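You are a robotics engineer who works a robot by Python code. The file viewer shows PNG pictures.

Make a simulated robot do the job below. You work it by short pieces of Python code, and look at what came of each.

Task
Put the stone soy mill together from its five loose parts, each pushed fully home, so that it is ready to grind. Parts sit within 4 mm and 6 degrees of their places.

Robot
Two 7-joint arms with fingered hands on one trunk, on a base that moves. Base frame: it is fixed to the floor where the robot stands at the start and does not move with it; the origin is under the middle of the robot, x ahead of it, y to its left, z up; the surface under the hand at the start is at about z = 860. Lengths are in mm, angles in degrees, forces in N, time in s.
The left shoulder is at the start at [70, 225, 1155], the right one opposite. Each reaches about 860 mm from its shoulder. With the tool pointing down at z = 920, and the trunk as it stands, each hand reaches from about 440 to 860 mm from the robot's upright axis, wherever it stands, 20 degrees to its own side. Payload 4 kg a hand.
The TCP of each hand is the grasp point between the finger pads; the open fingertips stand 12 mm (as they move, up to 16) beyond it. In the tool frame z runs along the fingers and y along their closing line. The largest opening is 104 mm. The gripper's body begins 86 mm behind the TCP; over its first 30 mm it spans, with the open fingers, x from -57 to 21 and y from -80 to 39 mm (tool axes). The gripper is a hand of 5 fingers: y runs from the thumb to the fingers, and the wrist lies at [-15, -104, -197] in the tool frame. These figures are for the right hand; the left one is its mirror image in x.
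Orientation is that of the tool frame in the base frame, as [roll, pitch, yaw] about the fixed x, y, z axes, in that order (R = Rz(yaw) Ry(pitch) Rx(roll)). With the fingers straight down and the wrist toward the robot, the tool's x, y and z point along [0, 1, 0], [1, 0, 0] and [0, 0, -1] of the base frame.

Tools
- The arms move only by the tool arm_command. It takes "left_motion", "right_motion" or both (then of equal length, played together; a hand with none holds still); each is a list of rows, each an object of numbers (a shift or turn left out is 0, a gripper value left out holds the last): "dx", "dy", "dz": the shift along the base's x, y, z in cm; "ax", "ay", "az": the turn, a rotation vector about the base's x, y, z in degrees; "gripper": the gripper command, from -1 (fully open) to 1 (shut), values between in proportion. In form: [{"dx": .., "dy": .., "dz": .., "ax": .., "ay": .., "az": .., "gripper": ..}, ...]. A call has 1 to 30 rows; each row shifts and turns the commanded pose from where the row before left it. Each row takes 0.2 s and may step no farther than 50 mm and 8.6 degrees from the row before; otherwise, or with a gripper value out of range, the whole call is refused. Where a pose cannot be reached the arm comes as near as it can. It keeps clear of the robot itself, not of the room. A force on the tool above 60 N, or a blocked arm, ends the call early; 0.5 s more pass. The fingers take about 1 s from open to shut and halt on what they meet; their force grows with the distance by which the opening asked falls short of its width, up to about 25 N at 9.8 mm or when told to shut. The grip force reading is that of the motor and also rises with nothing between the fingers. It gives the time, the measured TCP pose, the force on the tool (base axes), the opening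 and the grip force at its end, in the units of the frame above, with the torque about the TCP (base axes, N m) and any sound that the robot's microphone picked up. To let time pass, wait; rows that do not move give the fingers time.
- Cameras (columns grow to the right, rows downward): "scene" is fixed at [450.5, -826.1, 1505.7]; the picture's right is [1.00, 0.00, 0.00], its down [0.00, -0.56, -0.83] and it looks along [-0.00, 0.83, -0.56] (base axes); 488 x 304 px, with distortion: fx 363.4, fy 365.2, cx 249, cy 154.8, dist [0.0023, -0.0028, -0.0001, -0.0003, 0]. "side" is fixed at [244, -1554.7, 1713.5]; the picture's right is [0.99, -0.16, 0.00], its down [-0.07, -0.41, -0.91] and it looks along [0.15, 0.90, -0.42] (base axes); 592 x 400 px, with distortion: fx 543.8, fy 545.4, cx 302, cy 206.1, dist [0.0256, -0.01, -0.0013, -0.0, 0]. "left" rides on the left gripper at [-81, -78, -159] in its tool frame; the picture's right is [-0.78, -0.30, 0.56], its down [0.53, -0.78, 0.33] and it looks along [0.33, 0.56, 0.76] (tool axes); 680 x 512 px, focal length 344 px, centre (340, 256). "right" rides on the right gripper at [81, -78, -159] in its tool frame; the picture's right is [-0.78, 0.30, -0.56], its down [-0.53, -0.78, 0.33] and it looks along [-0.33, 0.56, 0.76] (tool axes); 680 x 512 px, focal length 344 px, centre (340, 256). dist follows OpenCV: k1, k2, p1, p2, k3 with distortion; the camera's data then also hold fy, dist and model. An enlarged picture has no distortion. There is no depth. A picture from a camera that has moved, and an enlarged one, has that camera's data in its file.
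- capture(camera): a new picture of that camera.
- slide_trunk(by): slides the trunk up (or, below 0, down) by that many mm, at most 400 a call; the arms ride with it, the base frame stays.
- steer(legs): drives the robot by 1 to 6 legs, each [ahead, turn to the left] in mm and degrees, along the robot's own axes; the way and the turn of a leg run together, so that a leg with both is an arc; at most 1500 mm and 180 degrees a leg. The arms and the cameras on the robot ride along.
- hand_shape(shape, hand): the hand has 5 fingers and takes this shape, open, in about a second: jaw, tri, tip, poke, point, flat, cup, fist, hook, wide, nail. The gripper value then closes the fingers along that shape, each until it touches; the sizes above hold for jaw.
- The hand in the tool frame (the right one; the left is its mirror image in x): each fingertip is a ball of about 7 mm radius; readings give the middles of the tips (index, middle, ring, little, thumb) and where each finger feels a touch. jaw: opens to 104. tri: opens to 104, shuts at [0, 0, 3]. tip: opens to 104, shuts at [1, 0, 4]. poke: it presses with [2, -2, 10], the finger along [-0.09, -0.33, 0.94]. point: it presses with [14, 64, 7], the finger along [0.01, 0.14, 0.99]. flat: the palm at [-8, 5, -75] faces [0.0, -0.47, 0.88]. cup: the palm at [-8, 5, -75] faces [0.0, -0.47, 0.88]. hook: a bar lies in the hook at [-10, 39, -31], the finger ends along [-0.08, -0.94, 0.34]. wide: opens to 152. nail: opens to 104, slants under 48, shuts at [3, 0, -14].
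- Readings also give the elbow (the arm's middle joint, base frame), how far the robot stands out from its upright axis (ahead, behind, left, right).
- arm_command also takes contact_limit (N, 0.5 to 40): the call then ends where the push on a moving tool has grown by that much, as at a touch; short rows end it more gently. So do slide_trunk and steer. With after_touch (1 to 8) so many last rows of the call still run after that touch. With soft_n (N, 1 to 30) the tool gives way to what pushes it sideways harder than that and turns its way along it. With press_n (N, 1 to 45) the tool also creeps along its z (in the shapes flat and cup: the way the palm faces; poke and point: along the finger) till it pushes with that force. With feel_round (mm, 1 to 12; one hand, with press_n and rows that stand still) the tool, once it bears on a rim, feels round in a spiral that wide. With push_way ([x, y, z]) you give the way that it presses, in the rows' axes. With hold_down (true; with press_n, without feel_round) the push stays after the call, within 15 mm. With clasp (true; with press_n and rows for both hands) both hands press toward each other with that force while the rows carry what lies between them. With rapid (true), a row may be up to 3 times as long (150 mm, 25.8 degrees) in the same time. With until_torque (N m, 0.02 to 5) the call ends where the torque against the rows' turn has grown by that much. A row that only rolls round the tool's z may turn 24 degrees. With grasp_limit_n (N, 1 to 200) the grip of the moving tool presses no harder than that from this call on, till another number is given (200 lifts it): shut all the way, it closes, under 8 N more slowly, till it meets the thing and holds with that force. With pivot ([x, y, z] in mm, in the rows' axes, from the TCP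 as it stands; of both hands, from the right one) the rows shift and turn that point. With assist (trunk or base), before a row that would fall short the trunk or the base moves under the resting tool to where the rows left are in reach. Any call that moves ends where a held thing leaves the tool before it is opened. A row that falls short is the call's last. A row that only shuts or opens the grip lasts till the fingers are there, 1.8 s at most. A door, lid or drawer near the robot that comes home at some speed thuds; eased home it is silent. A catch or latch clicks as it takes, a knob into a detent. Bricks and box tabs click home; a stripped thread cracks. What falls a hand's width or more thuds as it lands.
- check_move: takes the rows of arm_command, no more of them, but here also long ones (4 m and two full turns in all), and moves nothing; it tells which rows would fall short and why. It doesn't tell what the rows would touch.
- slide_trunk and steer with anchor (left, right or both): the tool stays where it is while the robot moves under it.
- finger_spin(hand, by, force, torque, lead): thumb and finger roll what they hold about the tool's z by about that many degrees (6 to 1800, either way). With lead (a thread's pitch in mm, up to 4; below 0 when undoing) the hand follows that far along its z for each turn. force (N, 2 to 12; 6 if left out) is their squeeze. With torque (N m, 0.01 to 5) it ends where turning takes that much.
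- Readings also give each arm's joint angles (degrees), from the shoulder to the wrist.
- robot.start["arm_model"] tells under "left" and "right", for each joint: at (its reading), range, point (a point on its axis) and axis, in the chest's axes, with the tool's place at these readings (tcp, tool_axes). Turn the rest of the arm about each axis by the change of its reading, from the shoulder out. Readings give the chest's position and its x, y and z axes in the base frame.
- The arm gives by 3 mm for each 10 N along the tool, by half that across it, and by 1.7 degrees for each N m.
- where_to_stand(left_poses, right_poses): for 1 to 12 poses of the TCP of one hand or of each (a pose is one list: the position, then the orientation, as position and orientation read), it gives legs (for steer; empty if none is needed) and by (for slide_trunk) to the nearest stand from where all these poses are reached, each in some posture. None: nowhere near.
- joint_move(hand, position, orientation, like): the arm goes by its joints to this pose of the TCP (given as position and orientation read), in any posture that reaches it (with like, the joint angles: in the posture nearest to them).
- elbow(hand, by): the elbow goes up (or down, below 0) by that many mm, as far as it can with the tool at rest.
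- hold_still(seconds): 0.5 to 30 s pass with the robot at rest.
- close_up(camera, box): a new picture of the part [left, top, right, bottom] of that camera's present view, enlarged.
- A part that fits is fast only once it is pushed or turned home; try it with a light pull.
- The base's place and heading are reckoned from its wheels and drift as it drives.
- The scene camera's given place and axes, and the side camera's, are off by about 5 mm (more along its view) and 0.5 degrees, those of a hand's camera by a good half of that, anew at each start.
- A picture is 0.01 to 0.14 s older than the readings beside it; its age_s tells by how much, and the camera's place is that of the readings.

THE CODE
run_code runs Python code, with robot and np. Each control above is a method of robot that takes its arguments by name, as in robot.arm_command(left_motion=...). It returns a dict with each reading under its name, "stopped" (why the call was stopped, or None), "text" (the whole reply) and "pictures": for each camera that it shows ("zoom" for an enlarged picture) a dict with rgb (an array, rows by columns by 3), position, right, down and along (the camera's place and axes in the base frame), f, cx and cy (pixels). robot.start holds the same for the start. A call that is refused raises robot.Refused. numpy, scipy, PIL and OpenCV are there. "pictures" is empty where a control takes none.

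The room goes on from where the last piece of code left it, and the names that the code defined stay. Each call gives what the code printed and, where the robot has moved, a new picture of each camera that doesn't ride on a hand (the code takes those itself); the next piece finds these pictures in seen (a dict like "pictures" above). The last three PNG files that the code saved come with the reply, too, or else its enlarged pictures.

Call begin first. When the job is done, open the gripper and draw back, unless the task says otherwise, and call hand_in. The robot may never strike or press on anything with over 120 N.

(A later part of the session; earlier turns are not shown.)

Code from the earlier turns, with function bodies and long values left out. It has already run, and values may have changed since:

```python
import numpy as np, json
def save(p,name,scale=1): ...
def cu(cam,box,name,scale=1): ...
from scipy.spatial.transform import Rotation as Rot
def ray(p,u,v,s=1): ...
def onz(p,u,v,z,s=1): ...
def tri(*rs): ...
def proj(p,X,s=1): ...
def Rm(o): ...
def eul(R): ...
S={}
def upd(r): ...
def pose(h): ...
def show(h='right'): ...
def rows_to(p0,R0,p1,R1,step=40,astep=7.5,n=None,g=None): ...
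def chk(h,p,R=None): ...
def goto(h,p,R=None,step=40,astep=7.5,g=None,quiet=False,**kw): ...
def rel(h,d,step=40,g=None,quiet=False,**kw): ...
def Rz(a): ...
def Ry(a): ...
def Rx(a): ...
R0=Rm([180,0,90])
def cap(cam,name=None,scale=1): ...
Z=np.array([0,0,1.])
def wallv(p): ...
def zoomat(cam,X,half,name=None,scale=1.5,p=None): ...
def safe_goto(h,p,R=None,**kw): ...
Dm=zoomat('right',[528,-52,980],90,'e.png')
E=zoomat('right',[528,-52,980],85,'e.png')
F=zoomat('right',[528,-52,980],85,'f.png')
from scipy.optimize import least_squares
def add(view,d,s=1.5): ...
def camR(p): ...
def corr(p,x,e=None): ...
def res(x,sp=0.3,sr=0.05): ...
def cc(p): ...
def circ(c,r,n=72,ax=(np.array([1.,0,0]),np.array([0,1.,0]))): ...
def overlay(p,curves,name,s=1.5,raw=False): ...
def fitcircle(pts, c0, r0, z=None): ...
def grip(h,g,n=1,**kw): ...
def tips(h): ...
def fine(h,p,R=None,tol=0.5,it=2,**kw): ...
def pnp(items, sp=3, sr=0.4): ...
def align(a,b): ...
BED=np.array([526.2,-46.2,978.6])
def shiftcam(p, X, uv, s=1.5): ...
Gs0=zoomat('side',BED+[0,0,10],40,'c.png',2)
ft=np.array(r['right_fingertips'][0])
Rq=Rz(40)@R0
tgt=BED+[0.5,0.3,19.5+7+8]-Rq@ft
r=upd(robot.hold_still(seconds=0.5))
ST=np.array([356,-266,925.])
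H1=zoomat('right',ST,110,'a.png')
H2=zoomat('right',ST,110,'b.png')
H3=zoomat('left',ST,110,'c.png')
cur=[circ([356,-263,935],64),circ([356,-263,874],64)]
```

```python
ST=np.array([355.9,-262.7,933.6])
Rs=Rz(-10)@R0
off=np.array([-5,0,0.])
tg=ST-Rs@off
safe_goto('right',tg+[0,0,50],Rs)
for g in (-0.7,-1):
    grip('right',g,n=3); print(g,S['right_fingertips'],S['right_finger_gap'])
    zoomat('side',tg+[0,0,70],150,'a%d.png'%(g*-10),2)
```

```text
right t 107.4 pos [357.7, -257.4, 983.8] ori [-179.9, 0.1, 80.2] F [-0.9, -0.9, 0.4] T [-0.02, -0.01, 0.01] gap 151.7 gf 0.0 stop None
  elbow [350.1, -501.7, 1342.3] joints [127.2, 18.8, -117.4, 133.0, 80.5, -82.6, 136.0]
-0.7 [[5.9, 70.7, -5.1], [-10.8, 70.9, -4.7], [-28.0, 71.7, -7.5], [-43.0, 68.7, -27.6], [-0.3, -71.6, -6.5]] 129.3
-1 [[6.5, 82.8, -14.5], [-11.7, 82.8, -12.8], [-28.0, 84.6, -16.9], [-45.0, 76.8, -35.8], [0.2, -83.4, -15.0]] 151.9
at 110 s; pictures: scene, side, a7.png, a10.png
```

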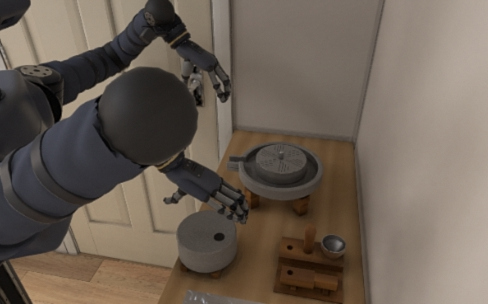

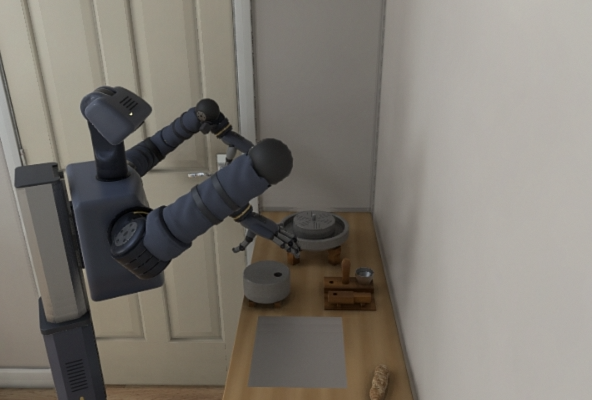

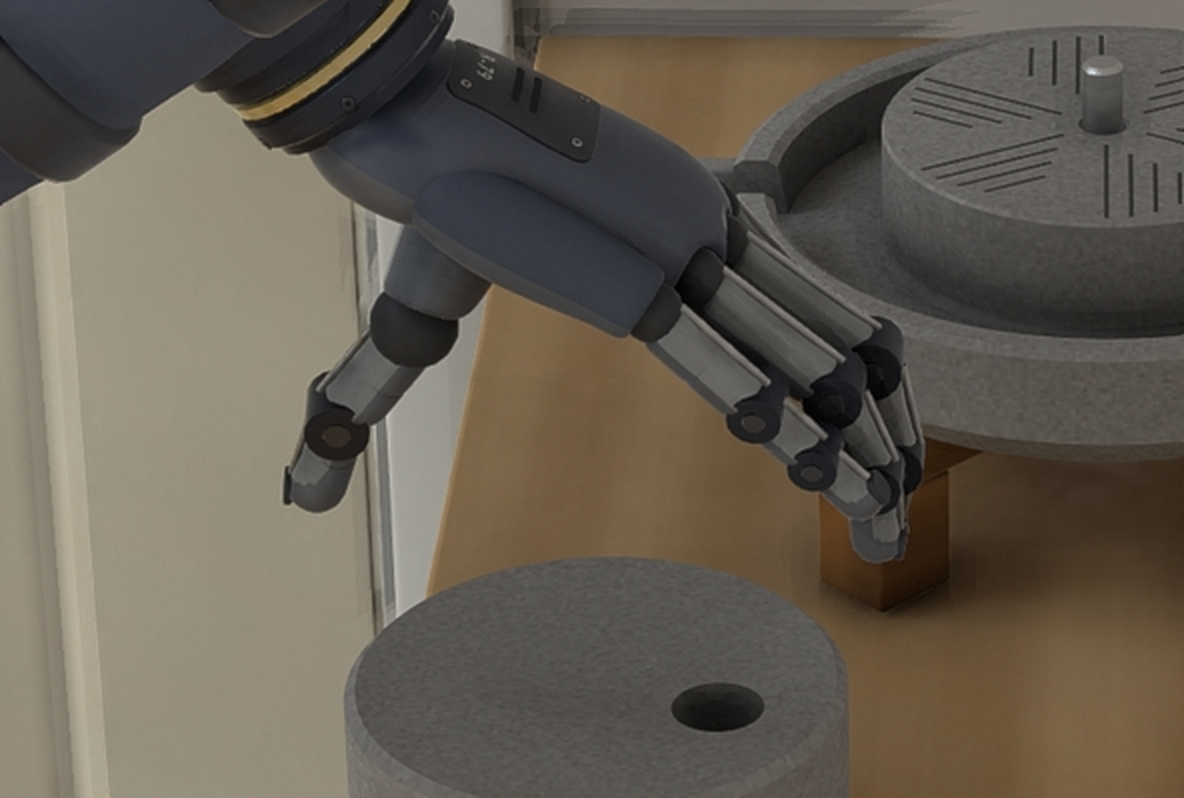

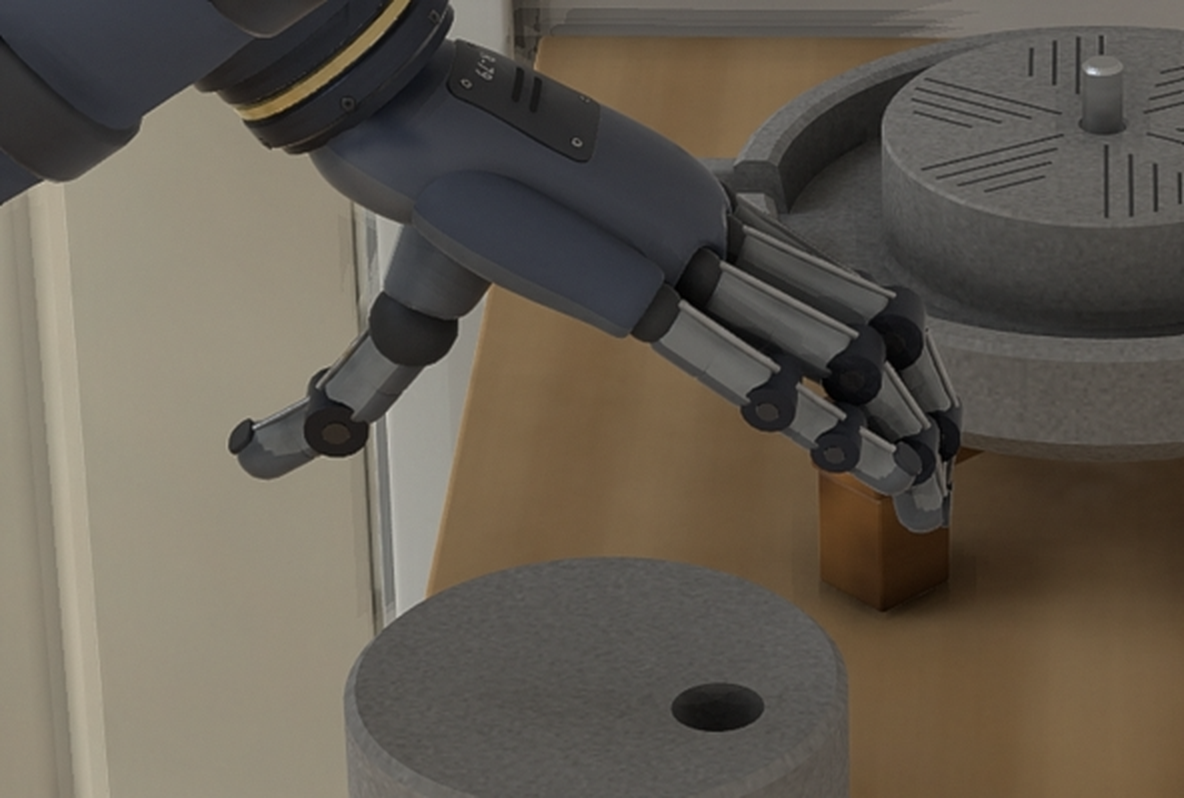

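```python
off=np.array([-5,6.5,0.])
tg=ST-Rs@off
goto('right',tg+[0,0,5],Rs,step=10,contact_limit=4); fine('right',tg+[0,0,3],Rs,tol=0.8,it=1)
r=goto('right',tg+[0,0,-23],Rs,step=4,contact_limit=4)
print(S.get('right_touch'), r['text'].split('\n')[-3:])
p,R=pose('right'); print(R.T@(ST-p))
zoomat('side',tg+[0,0,10],130,'a.png',2);
cap('right','b.png',1.5);
```

```text
right t 112.6 pos [349.3, -260.6, 936.3] ori [-179.8, -0.3, 80.1] F [0.1, 0.5, 0.3] T [-0.05, 0.0, 0.0] gap 151.9 gf 0.1 stop None
right t 113.4 pos [350.7, -255.5, 936.0] ori [179.8, 0.0, 79.7] F [0.0, -1.3, -0.5] T [0.0, 0.0, 0.0] gap 151.9 gf 0.1 stop None
right t 115.1 pos [350.3, -257.5, 912.6] ori [-179.9, 0.2, 80.0] F [-0.9, 0.1, 0.9] T [0.03, 0.04, 0.01] gap 151.9 gf 0.0 stop None
[None, None, None, None, [-0.6, -57.9, -23.6]] ['chest position: [-51.0, -290.6, 1157.5]', 'chest axes: [[0.9604, 0.2787, -0.0001], [-0.2787, 0.9604, -0.0003], [0.0, 0.0003, 1.0]]', 'stops so far: 2']
[ -4.22   6.38 -21.  ]
at 115 s; pictures: scene, side, a.png, b.png
```

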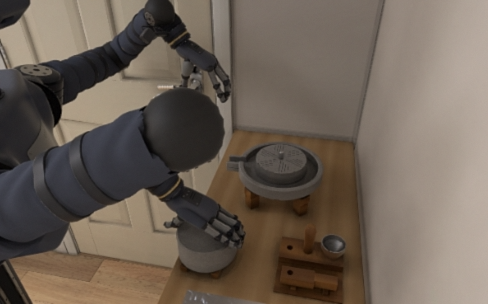

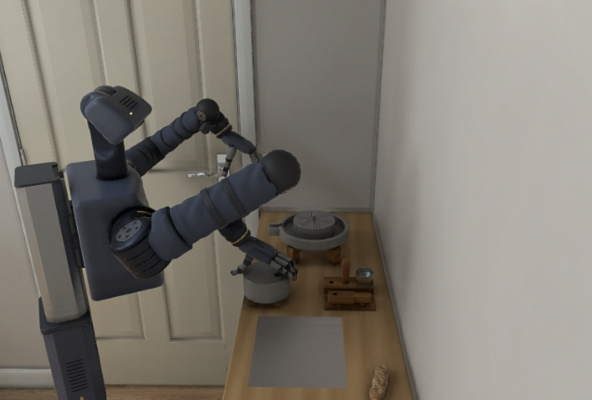

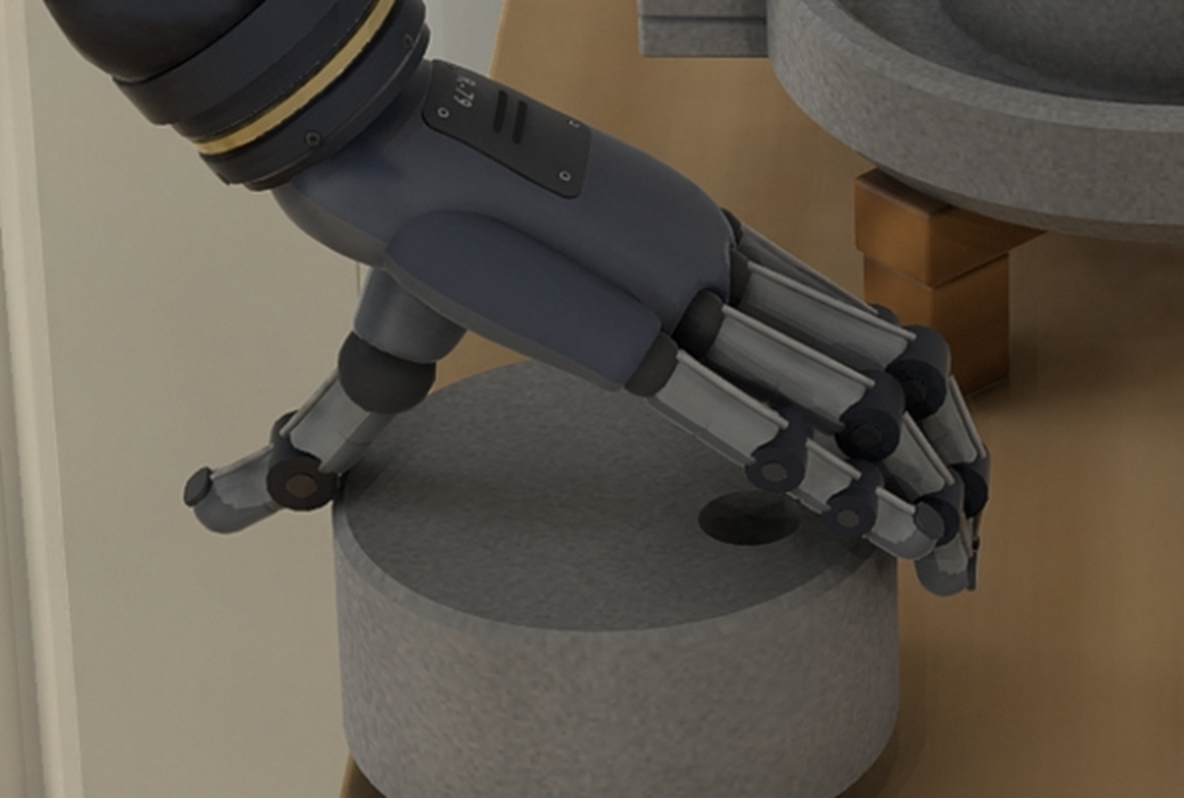

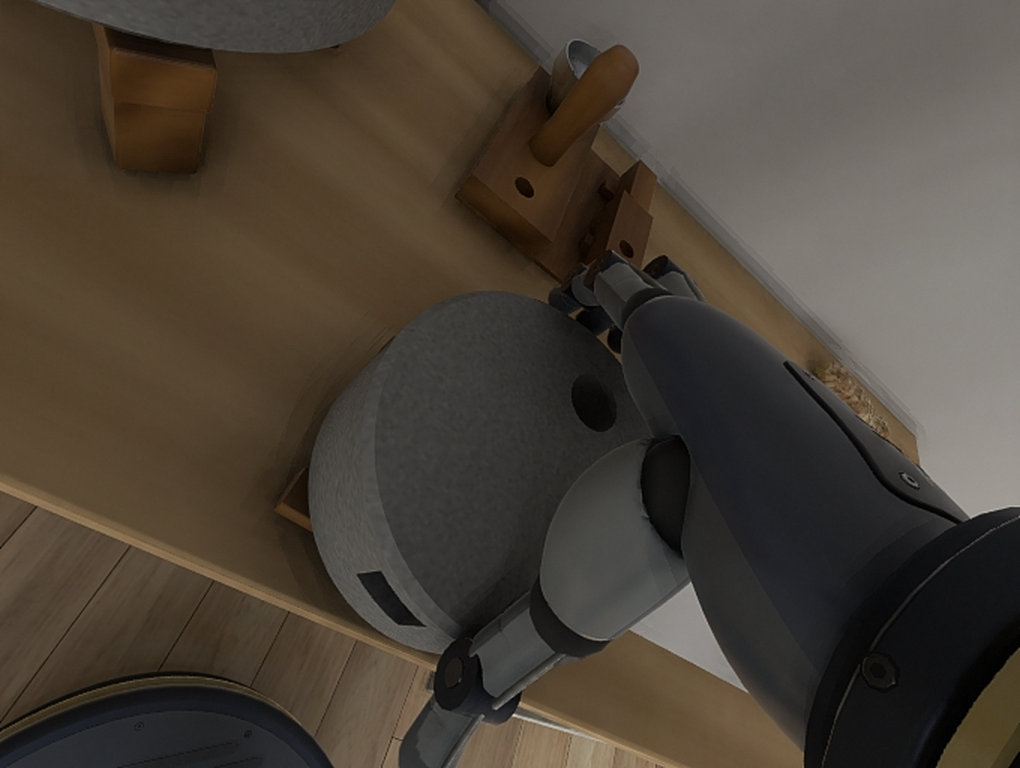

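```python
Hc=cap('right'); Hc['cam']='right'
rel('right',[0,0,1.5])
r=grip('right',1,grasp_limit_n=200); r=upd(robot.hold_still(seconds=1))
def hs(h='right'):
    print('t',S['time_s'],'pos',S[h+'_position'],S[h+'_orientation'],'F',S[h+'_contact_force'],'mean',S.get(h+'_mean force'),'T',S[h+'_ft_torque'],'gap',S[h+'_finger_gap'],'gf',S[h+'_finger_force'])
    print('  tips',S[h+'_fingertips'],'\n  touch',S.get(h+'_touch'))
    ex=[l for l in S['text'].split('\n') if ':' not in l or l.startswith('stopped') or 'sound' in l or 'heard' in l]
    if ex: print('  ',ex)
hs()
K0=zoomat('side',tg+[0,0,-10],130,'a.png',2);
K0r=zoomat('right',ST+[0,0,-10],110,'b.png');
```

```text
right t 115.6 pos [350.2, -257.5, 914.4] ori [-180.0, 0.1, 80.0] F [-0.3, -0.1, 0.3] T [0.01, -0.02, -0.02] gap 151.9 gf 0.1 stop None
t 117.5 pos [353.2, -257.1, 914.5] [179.9, 0.0, 80.0] F [5.8, -1.8, 5.6] mean [2.03, -0.18, 4.47] T [-0.01, 0.0, 0.0] gap 134.4 gf 25.4
  tips [[5.5, 73.3, -7.5], [-11.1, 73.2, -6.0], [-28.2, 69.5, -5.6], [-42.7, 65.7, -25.8], [0.3, -70.7, -4.7]] 
  touch [[6.1, 67.8, -19.6], [-10.8, 68.8, -6.1], [-26.3, 65.5, -10.3], None, [-0.9, -60.0, -19.6]]
at 118 s; pictures: scene, side, a.png, b.png
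```

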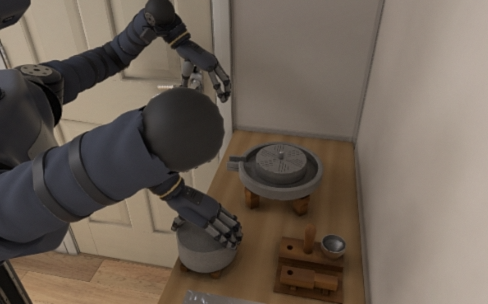

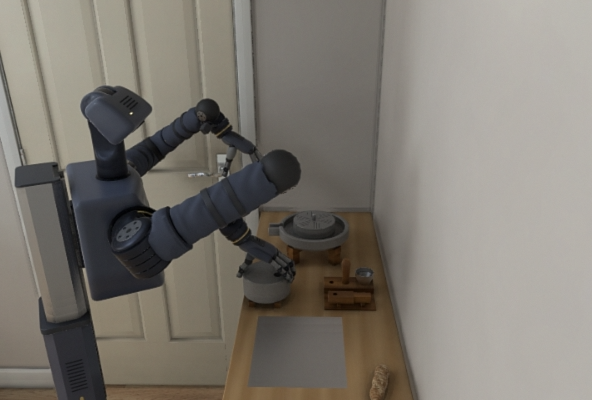

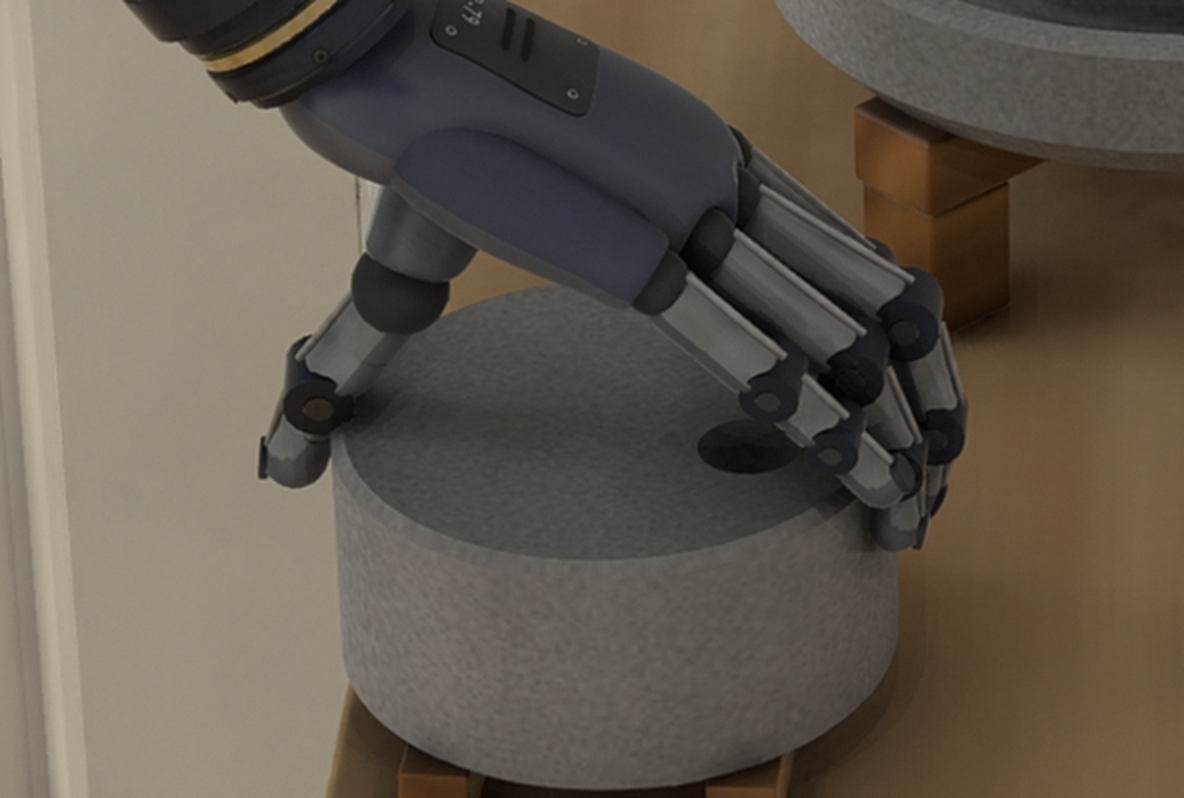

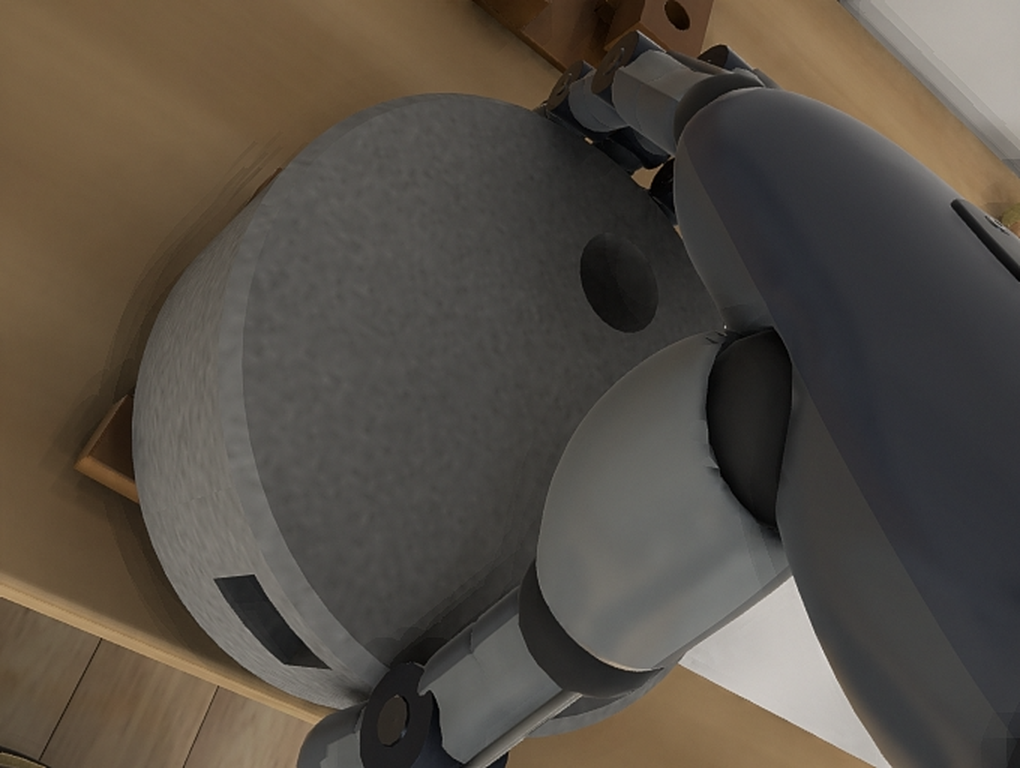

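```python
for i in range(7):
    r=upd(robot.arm_command(right_motion=[{'dz':0.2},{},{},{}])); hs()
    if r['stopped']: break
K1=zoomat('side',tg+[0,0,-10],130,'a.png',2);
K1r=zoomat('right',ST+[0,0,-10],110,'b.png');
```

```text
t 118.4 pos [354.0, -257.1, 916.6] [179.5, 0.0, 80.2] F [5.0, 0.4, 2.4] mean [5.57, 0.21, 2.35] T [-0.08, -0.34, 0.02] gap 131.2 gf 24.7
  tips [[6.0, 71.7, -7.2], [-11.2, 71.9, -5.3], [-28.1, 68.2, -5.1], [-42.6, 64.1, -25.0], [0.3, -70.7, -4.7]] 
  touch [[5.2, 66.9, -19.4], [-11.0, 66.2, -5.0], [-25.6, 63.6, -8.6], None, [-0.7, -61.0, -19.8]]
t 119.3 pos [351.4, -258.0, 917.1] [179.3, 0.1, 80.0] F [2.9, -1.2, -2.2] mean [3.18, -0.33, -1.8] T [-0.06, -0.38, 0.04] gap 130.0 gf 25.1
  tips [[5.5, 70.9, -6.6], [-11.7, 70.8, -3.4], [-27.6, 67.5, -4.7], [-42.6, 64.1, -25.0], [0.4, -70.4, -3.6]] 
  touch [[5.9, 66.0, -18.9], [-11.1, 66.9, -4.8], [-27.2, 61.9, -8.4], None, [0.2, -61.9, -20.3]]
t 120.2 pos [350.8, -257.3, 916.6] [179.5, 0.2, 80.1] F [4.2, -0.5, -5.5] mean [4.3, -0.65, -6.5] T [-0.08, -0.39, 0.06] gap 129.7 gf 24.4
  tips [[6.7, 71.3, -6.3], [-11.7, 70.8, -3.4], [-28.0, 66.3, -3.8], [-42.6, 64.1, -25.0], [1.0, -70.6, -3.4]] 
  touch [[5.5, 65.9, -18.0], [-11.1, 65.6, -4.2], [-25.9, 61.7, -6.9], None, [0.0, -62.5, -19.2]]
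t 121.1 pos [351.1, -257.9, 919.3] [179.6, 0.2, 80.2] F [3.3, 0.0, -7.3] mean [2.92, 0.36, -8.58] T [-0.05, -0.24, 0.04] gap 128.3 gf 24.9
  tips [[6.1, 71.2, -5.9], [-11.2, 69.9, -2.4], [-27.9, 67.1, -4.0], [-42.6, 64.1, -25.0], [1.0, -70.6, -3.4]] 
  touch [[5.3, 66.1, -17.3], [-10.8, 66.5, -2.9], [-25.6, 62.3, -8.0], None, [-0.2, -62.6, -18.2]]
t 122.0 pos [349.3, -257.1, 920.7] [179.9, 0.2, 80.1] F [0.3, -1.1, -11.3] mean [1.13, -0.84, -11.26] T [0.07, -0.07, 0.02] gap 127.5 gf 24.8
  tips [[5.9, 69.7, -5.0], [-11.2, 69.9, -2.4], [-27.8, 66.4, -3.9], [-42.6, 64.1, -25.0], [1.0, -70.6, -3.4]] 
  touch [[6.0, 64.7, -15.7], [-11.2, 65.5, -2.8], [-26.0, 61.2, -7.2], None, [0.9, -62.9, -15.4]]
t 122.9 pos [349.5, -258.0, 920.5] [-179.7, 0.0, 80.2] F [1.0, -1.0, -13.8] mean [0.65, -0.44, -14.32] T [0.11, 0.15, 0.01] gap 127.2 gf 24.9
  tips [[5.9, 69.7, -5.0], [-10.6, 68.7, -3.3], [-27.3, 65.7, -3.5], [-42.6, 64.1, -25.0], [1.0, -70.6, -3.4]] 
  touch [[5.2, 65.1, -15.5], [-11.7, 65.4, -3.8], [-25.8, 61.2, -6.5], None, [0.7, -64.6, -14.4]]
t 124.0 pos [350.1, -258.0, 922.9] [-179.5, 0.1, 80.0] F [1.3, -0.1, -13.0] mean [0.49, -0.23, -13.54] T [0.09, 0.25, 0.01] gap 126.5 gf 25.1
  tips [[6.5, 69.4, -4.9], [-10.6, 69.7, -2.0], [-27.1, 65.1, -2.8], [-42.6, 64.1, -25.0], [-0.1, -72.1, -5.4]] 
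  touch [[5.9, 64.6, -14.6], [-11.3, 64.2, -1.8], [-26.0, 59.9, -5.0], None, [-1.0, -65.8, -12.9]]
at 124 s; pictures: scene, side, a.png, b.png
```

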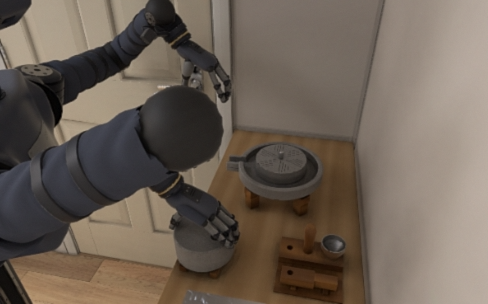

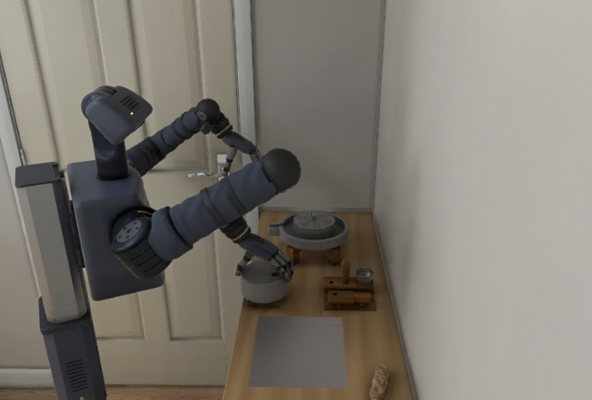

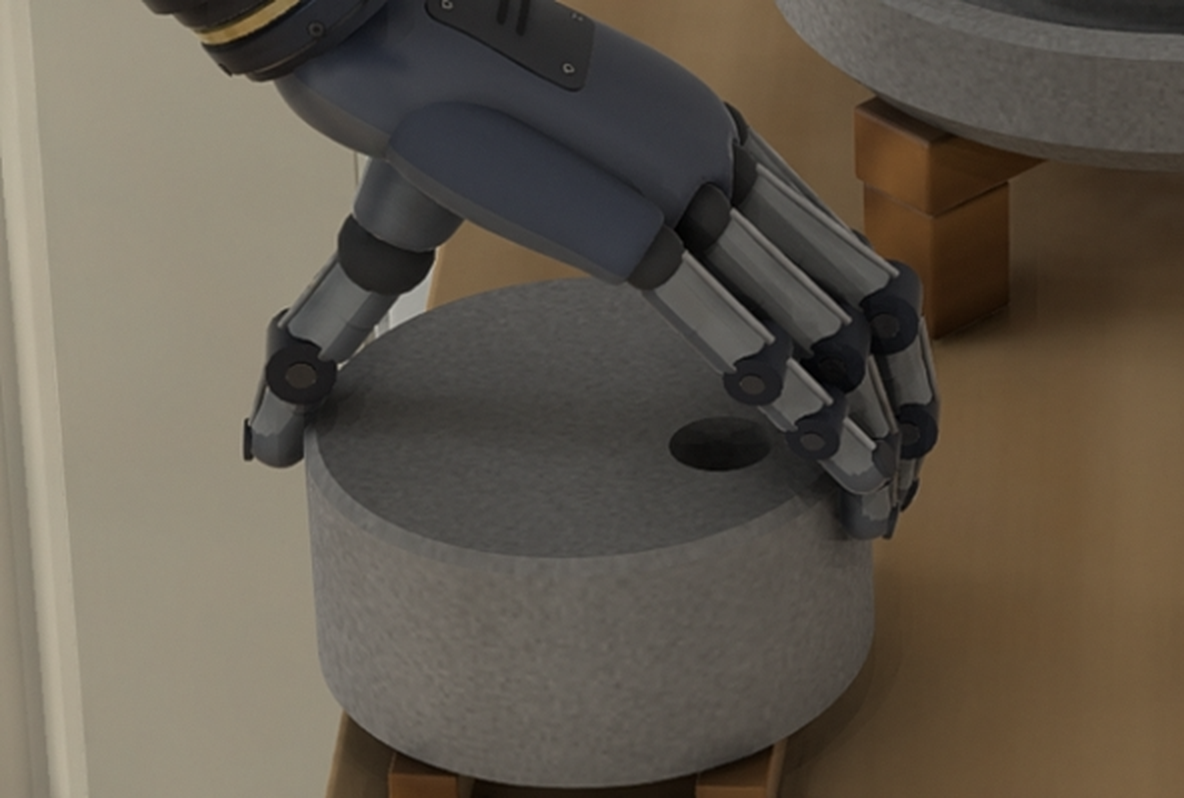

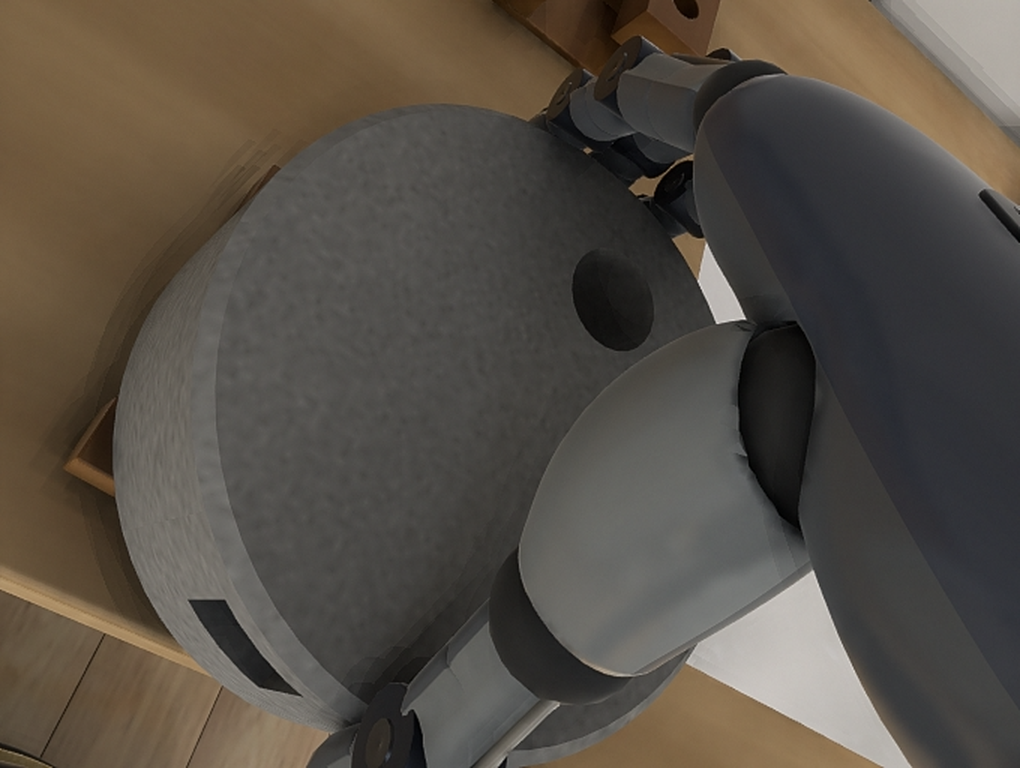

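```python
for i in range(4):
    r=upd(robot.arm_command(right_motion=[{'dz':-0.2},{},{}])); print(S['right_position'],S['right_mean force'])
    if S['right_mean force'][2]>-2.5: break
grip('right',-1,n=2); hs()
rel('right',[0,0,40],step=10)
safe_goto('right',[335,-320,1090],Rz(20)@R0)
H1=zoomat('right',ST+[-5,0,-10],110,'a.png')
H3=zoomat('side',ST+[0,0,-25],130,'b.png',2)
Hm=zoomat('right',BED+[0,0,-10],170,'c.png')
```

```text
[350.2, -257.9, 922.6] [0.94, -0.63, -9.5]
[350.7, -257.0, 922.1] [1.22, -0.66, -6.24]
[350.7, -257.0, 921.7] [2.2, -1.49, -0.47]
t 127.5 pos [349.1, -256.8, 921.3] [179.9, 0.1, 80.1] F [0.3, -0.6, -0.7] mean [0.56, -0.15, 0.2] T [-0.02, 0.0, 0.02] gap 151.4 gf 0.0
  tips [[5.8, 81.9, -14.0], [-10.3, 82.7, -12.7], [-27.5, 83.1, -17.4], [-46.3, 77.2, -37.5], [-0.4, -84.4, -15.5]] 
  touch [[6.5, 63.7, -15.5], [-11.4, 64.2, -1.7], [-26.2, 61.0, -5.8], None, [1.3, -63.5, -13.9]]
right t 128.7 pos [350.0, -258.7, 961.9] ori [179.9, 0.1, 80.1] F [-0.2, 0.3, -0.1] T [0.0, 0.02, 0.01] gap 151.4 gf 0.0 stop None
right t 130.0 pos [332.3, -317.7, 1088.7] ori [-179.9, -0.1, 110.0] F [0.2, 0.8, 0.4] T [-0.01, 0.03, -0.01] gap 151.5 gf 0.1 stop None
  elbow [279.4, -673.3, 1341.6] joints [144.2, 48.4, -110.5, 143.6, 90.8, -73.9, 90.1]
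at 130 s; pictures: scene, side, a.png, b.png, c.png
```

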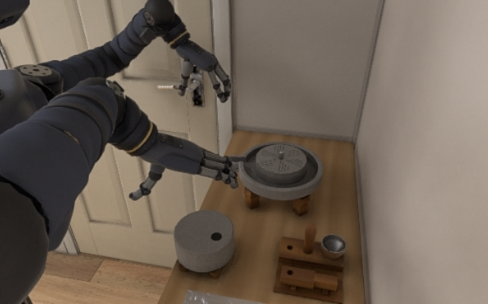

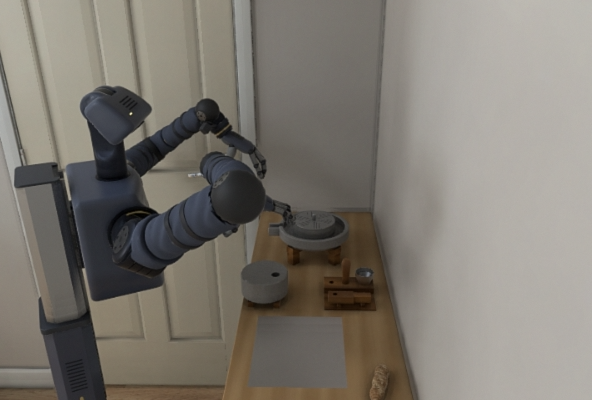

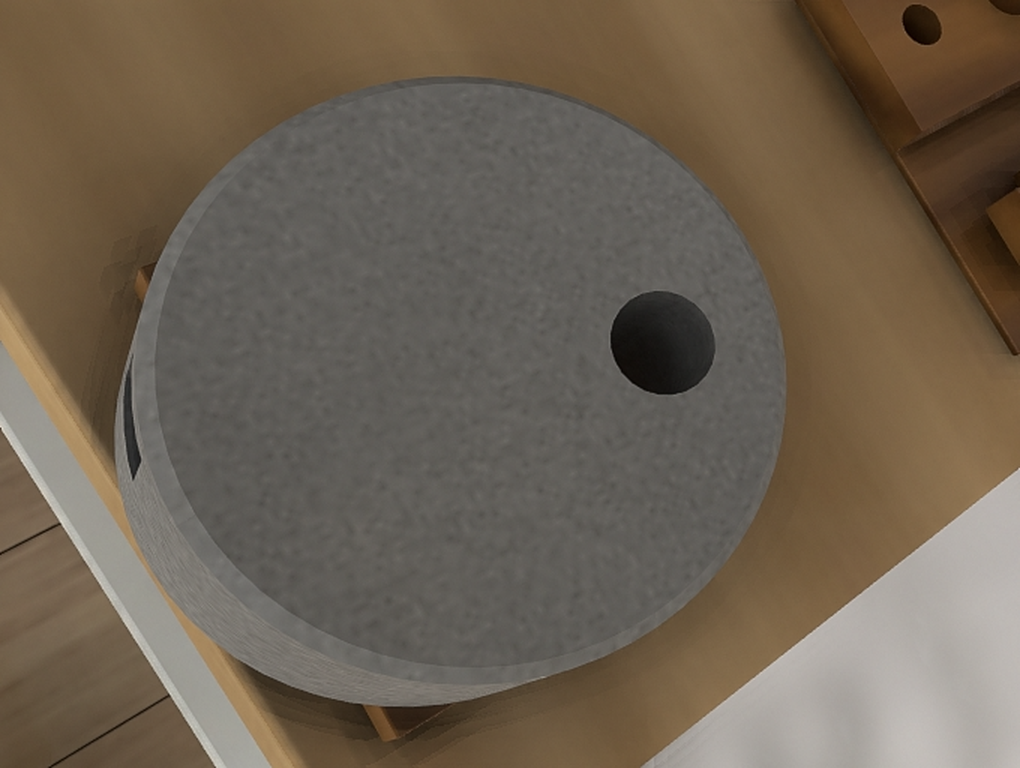

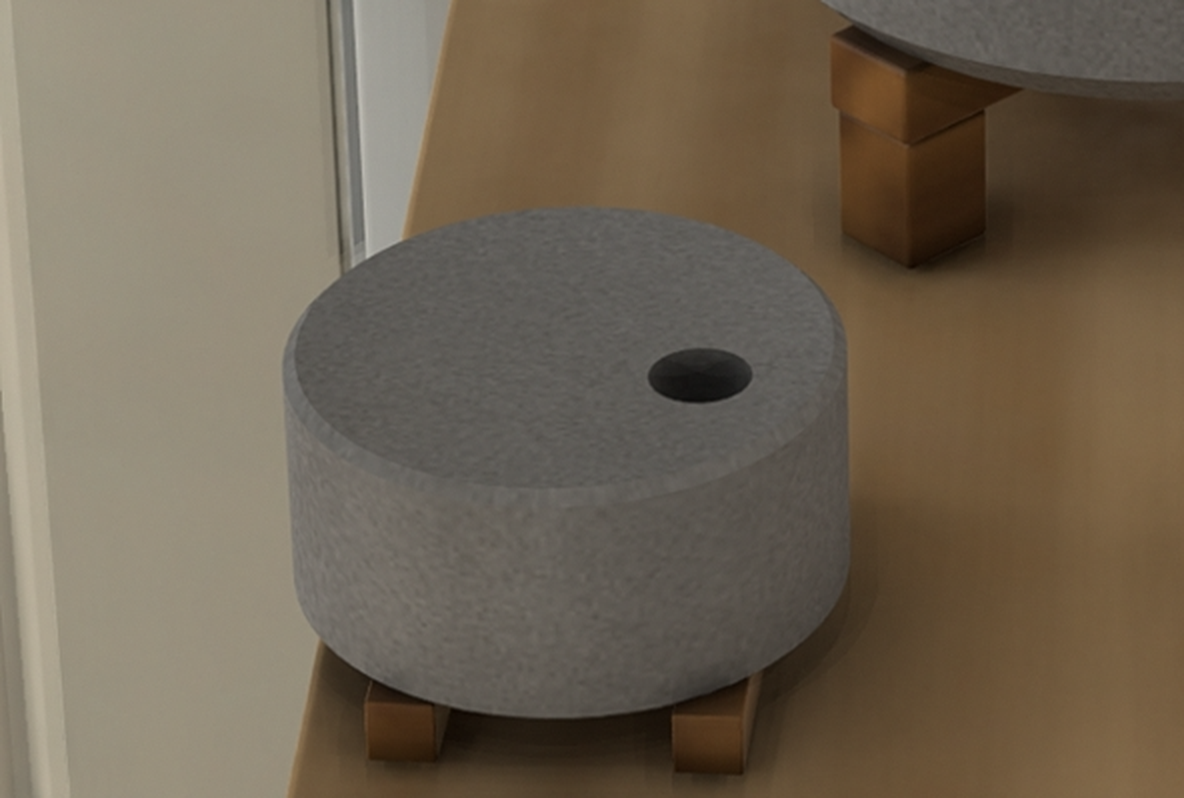

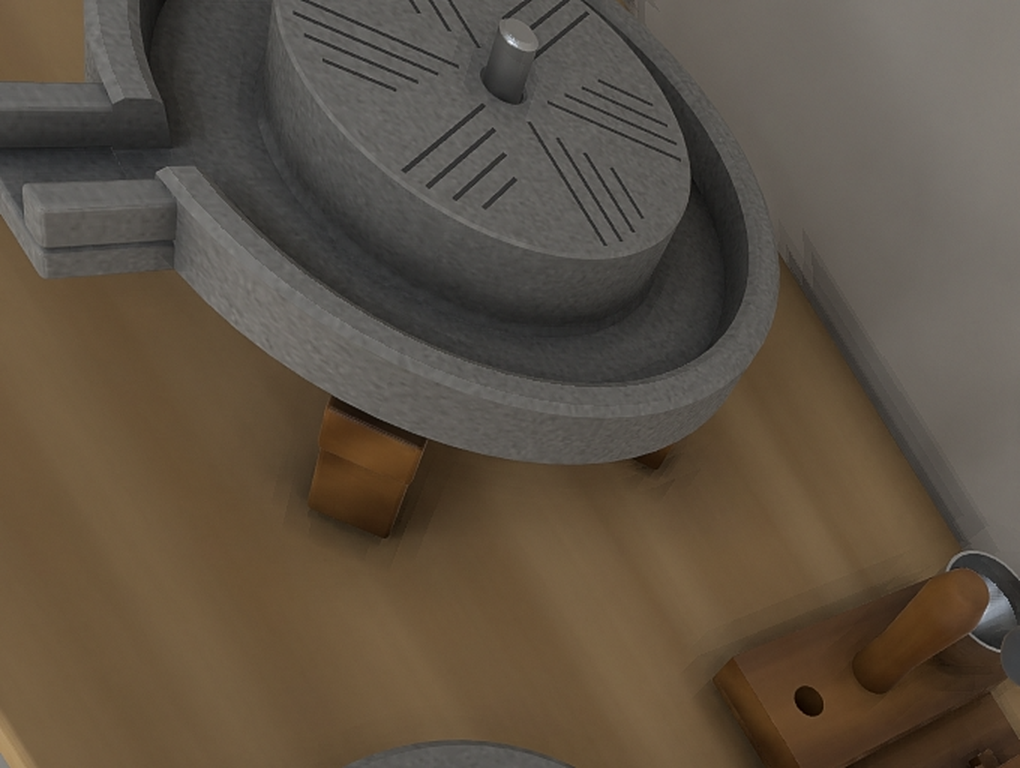

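```python
x,_=fitcircle([(H1,[(787,380),(455,76),(133,370),(490,684),(700,178),(680,615)])],[350,-262,930],65,z=930.5); print('stone',x,_)
print('feed',onz(cc(H1),662,342,933.6,1.5))
ST2=np.array([x[0],x[1],933.6])
print('rim',fitcircle([(Hm,[(560,403),(780,265),(330,315),(700,372)]),(E,[(985,540)]),(F,[(767,450)]),(Dm,[(905,680)])],[526,-46,960],105))
def oncyl(p,u,v,c,r,s=1.5):
    o,d=ray(p,u,v,s); a=d[:2]@d[:2]; b=2*d[:2]@(o[:2]-c[:2]); cq=(o[:2]-c[:2])@(o[:2]-c[:2])-r*r
    t=(-b-np.sqrt(b*b-4*a*cq))/(2*a); X=o+t*d
    return X,np.degrees(np.arctan2(X[1]-c[1],X[0]-c[0]))
k=shiftcam(K0r,[385.4,-282.1,933.6],(619,282))
for uv in [(214,578),(256,575),(330,669),(285,664)]: print(oncyl(k,*uv,ST,65))
print('spout',tri(ray(cc(Hm),25,184,1.5),ray(shiftcam(Gs0,BED,(596,478),2),56,572,2)), 'rim end',tri(ray(cc(Hm),193,166,1.5),ray(shiftcam(Gs0,BED,(596,478),2),219,558,2)))
def clasp_pose(h,c,ang,dist,tilt=15):
    # c: stone centre (x,y,z of TCP); ang: direction of the left hand seen from the centre
    lat=np.array([np.cos(np.radians(ang)),np.sin(np.radians(ang)),0]); fwd=np.cross(lat,Z)
    s=1 if h=='left' else -1
    zt=-s*lat*np.cos(np.radians(tilt))-Z*np.sin(np.radians(tilt)); yt=fwd; xt=np.cross(yt,zt)
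    return np.array(c,float)+s*lat*dist,np.stack([xt,yt,zt],1)
for c,a in [([*ST2[:2],912],80),([*ST2[:2],1050],85),([*BED[:2],1050],110),([*BED[:2],1017],110)]:
    pl_,Rl_=clasp_pose('left',c,a,58); pr_,Rr_=clasp_pose('right',c,a,58)
    r=robot.where_to_stand(left_poses=[[*map(float,pl_),*map(float,eul(Rl_))]],right_poses=[[*map(float,pr_),*map(float,eul(Rr_))]]); print(r['text'])
print(Rl_,Rr_)
```

```text
stone [ 350.22 -259.09   65.45] [-0.12  0.03  0.12 -0.47 -0.09  0.52]
feed [ 379.3  -278.02  933.6 ]
rim (array([515.14, -42.43, 111.63, 972.9 ]), array([ 2.54, -0.66, -1.06, -2.03,  0.5 ,  0.52,  0.19]))
(array([ 307.68, -219.12,  900.41]), np.float64(137.89402496050374))
(array([ 307.46, -219.36,  921.66]), np.float64(138.17637468989997))
(array([ 295.89, -237.72,  919.06]), np.float64(157.39697184136023))
(array([ 295.98, -237.52,  899.3 ]), np.float64(157.2042001086457))
spout (array([385.4, -31.3, 955.2]), [0.0, 0.0]) rim end (array([427.4, -36.5, 957.9]), [0.6, 0.6])
legs: []
by: 0.0
legs: []
by: 200.0
legs: []
by: 0.0
legs: []
by: 0.0
[[-0.09  0.94  0.33]
 [ 0.24  0.34 -0.91]
 [-0.97 -0.   -0.26]] [[-0.09  0.94 -0.33]
 [ 0.24  0.34  0.91]
 [ 0.97 -0.   -0.26]]
at 130 s; pictures: scene, side
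```

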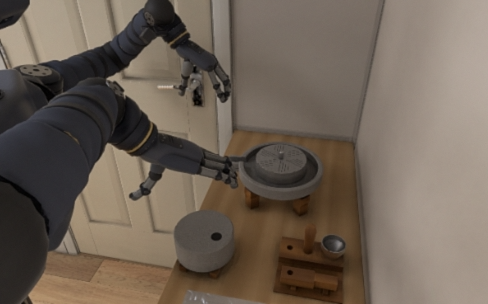

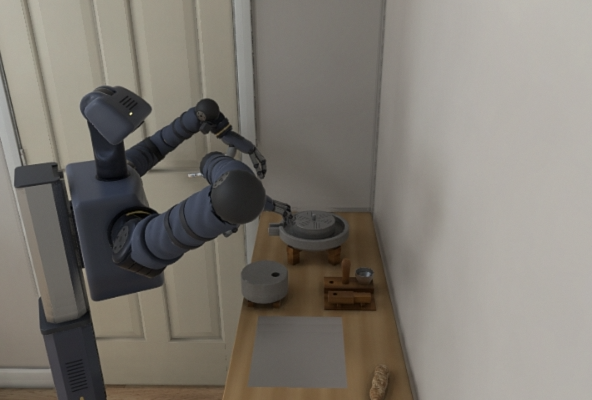

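```python
way=[([*ST2[:2],912],80),([*ST2[:2],980],80),([*ST2[:2],1055],85),([440,-150,1055],98),([*BED[:2],1055],110),([*BED[:2],1017],110)]
def pl6(h,c,a,d=58): 
    p_,R_=clasp_pose(h,c,a,d); return [*map(float,p_),*map(float,eul(R_))]
r=robot.where_to_stand(left_poses=[pl6('left',c,a) for c,a in way],right_poses=[pl6('right',c,a) for c,a in way]); print(r['text'])
for h in('left','right'):
    r=robot.where_to_stand(**{h+'_poses':[pl6(h,c,a) for c,a in way]}); print(h,r['text'])
# own arm model
AM=robot.start['arm_model']
def fk(h,q):
    m=AM[h]; T=np.eye(4); pts=[]
    for i in range(7):
        a=np.array(m['axis'][i]);pt=np.array(m['point'][i])
        pts.append((T@np.r_[pt,1])[:3])
        Rr=Rot.from_rotvec(a/np.linalg.norm(a)*(q[i]-m['at'][i]),degrees=True).as_matrix()
        M=np.eye(4);M[:3,:3]=Rr;M[:3,3]=pt-Rr@pt;T=T@M
    return (T@np.r_[m['tcp'],1])[:3],T[:3,:3]@np.array(m['tool_axes']).T,np.array(pts)
def chest(): return np.array(S['chest position']),np.array(S['chest axes']).T
cp,cR=chest()
for h in('left','right'):
    p_,R_,pts=fk(h,S[h+'_joint angles']); print(cp+cR@p_,S[h+'_position'],cp+cR@pts[3],S[h+'_elbow'],eul(cR@R_))
def ik(h,p,R,q0,ch=None,w=0.02):
    cp,cR=ch or chest(); rg=np.array(AM[h]['range'])
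    def f(q):
        p_,R_,_=fk(h,q)
        return np.r_[cp+cR@p_-p,Rot.from_matrix(cR@R_@R.T).as_rotvec(degrees=True)*5,w*(q-q0)]
    s=least_squares(f,np.clip(q0,rg[:,0]+.1,rg[:,1]-.1),bounds=(rg[:,0],rg[:,1]))
    pts=fk(h,s.x)[2]@cR.T+cp
    return s.x,np.linalg.norm(s.fun[:6]),pts
for back in (0,90):
  ch=(cp-back*cR[:,0],cR); print('back',back)
  for h in('left','right'):
    q=np.array([30,40,-30,110,20,-30,0.])
    for c,a in way:
        q,e,pts=ik(h,*clasp_pose(h,c,a,58),q,ch); print(h,q.round(),round(e,1),'elbow',pts[3].round(),'v',round(wallv(pts[3])),'wrist',pts[5].round(),round(wallv(pts[5])))
```

```text
legs: [[0.0, -90.0], [-75.0, 0.0], [0.0, 90.0]]
by: 100.0
left legs: []
by: 0.0
right legs: [[0.0, -90.0], [-75.0, 0.0], [0.0, 90.0]]
by: 100.0
[ 318.18   58.29 1099.58] [318.3, 59.1, 1100.0] [  22.95  266.85 1125.41] [26.2, 269.4, 1125.7] [-179.97    0.24   75.16]
[ 333.18 -318.5  1089.28] [332.3, -317.7, 1088.7] [ 280.34 -672.21 1342.27] [279.4, -673.3, 1341.6] [-179.93   -0.22  110.11]
back 0
left [ 14.  25. -29. 110.  88. -52.  26.] 0.0 elbow [  5.  97. 868.] v 97 wrist [291.   8. 949.] 59
left [ 20.  26. -28. 116.  84. -55.  40.] 0.0 elbow [ 31. 111. 882.] v 115 wrist [ 291.    8. 1017.] 59
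left [ 26.  26. -25. 126.  75. -58.  60.] 0.0 elbow [ 58. 118. 895.] v 127 wrist [ 268.    2. 1092.] 49
left [ 28.  30. -16. 114.  78. -56.  55.] 0.0 elbow [ 54. 144. 912.] v 151 wrist [ 302.   85. 1092.] 138
left [ 34.  31. -13.  99.  77. -54.  50.] 0.0 elbow [ 75. 155. 932.] v 166 wrist [ 342.  155. 1092.] 214
left [ 30.  30. -13.  97.  79. -51.  45.] 0.0 elbow [ 63. 146. 918.] v 155 wrist [ 342.  155. 1054.] 214
right [-38.  13.   4. 143.  48. -31.  46.] 0.0 elbow [ -77. -611.  893.] v -615 wrist [ 204. -490.  949.] -445
right [-33.  38.  -0. 144.  26. -21.  87.] 39.9 elbow [  16. -716.  927.] v -702 wrist [ 232. -499.  978.] -450
right [-28.  78.   7. 144.  -1. -14. 150.] 61.9 elbow [ 154. -801. 1088.] v -761 wrist [ 291. -524. 1060.] -464
right [ 34.  52. -39. 130.  41. -35. 105.] 0.0 elbow [ 277. -693.  991.] v -632 wrist [ 372. -415. 1091.] -342
right [ 51.  28. -42.  93.  76. -38.  60.] 0.0 elbow [ 349. -557.  980.] v -486 wrist [ 514. -319. 1092.] -222
right [ 47.  28. -43.  91.  78. -35.  54.] 0.0 elbow [ 337. -558.  964.] v -489 wrist [ 514. -319. 1054.] -222
back 90
left [ 25.  15. -23.  90.  89. -62.  18.] 0.0 elbow [ -9.  35. 873.] v 33 wrist [291.   8. 949.] 59
left [ 30.  16. -22.  97.  86. -64.  30.] 0.0 elbow [ 11.  49. 889.] v 50 wrist [ 291.    8. 1017.] 59
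left [ 34.  17. -21. 107.  79. -64.  47.] 0.0 elbow [ 28.  60. 904.] v 64 wrist [ 268.    2. 1092.] 49
left [ 39.  21. -15.  93.  79. -62.  42.] 0.0 elbow [ 38.  85. 927.] v 90 wrist [ 302.   85. 1092.] 138
left [ 47.  21. -12.  74.  78. -57.  36.] 0.0 elbow [ 66.  97. 961.] v 107 wrist [ 342.  155. 1092.] 214
left [ 44.  20. -12.  72.  79. -55.  31.] 0.0 elbow [ 58.  90. 947.] v 98 wrist [ 342.  155. 1054.] 214
right [-18.  11.   2. 132.  43. -40.  52.] 0.0 elbow [ -68. -597.  843.] v -600 wrist [ 204. -490.  949.] -445
right [-11.  10.   5. 140.  38. -54.  62.] 0.0 elbow [ -31. -582.  835.] v -578 wrist [ 204. -490. 1017.] -445
right [  4.  17.   7. 143.  45. -69.  72.] 0.0 elbow [  60. -593.  844.] v -573 wrist [ 224. -501. 1092.] -454
right [ 28.  10.  -5. 111.  51. -65.  58.] 0.0 elbow [ 170. -518.  879.] v -479 wrist [ 372. -414. 1092.] -342
right [ 52.  -1.  -7.  65.  63. -61.  31.] 0.0 elbow [ 252. -431.  969.] v -379 wrist [ 514. -319. 1092.] -222
right [ 49.  -1.  -6.  63.  64. -59.  26.] 0.0 elbow [ 242. -432.  956.] v -382 wrist [ 514. -319. 1054.] -222
at 130 s; pictures: scene, side
```

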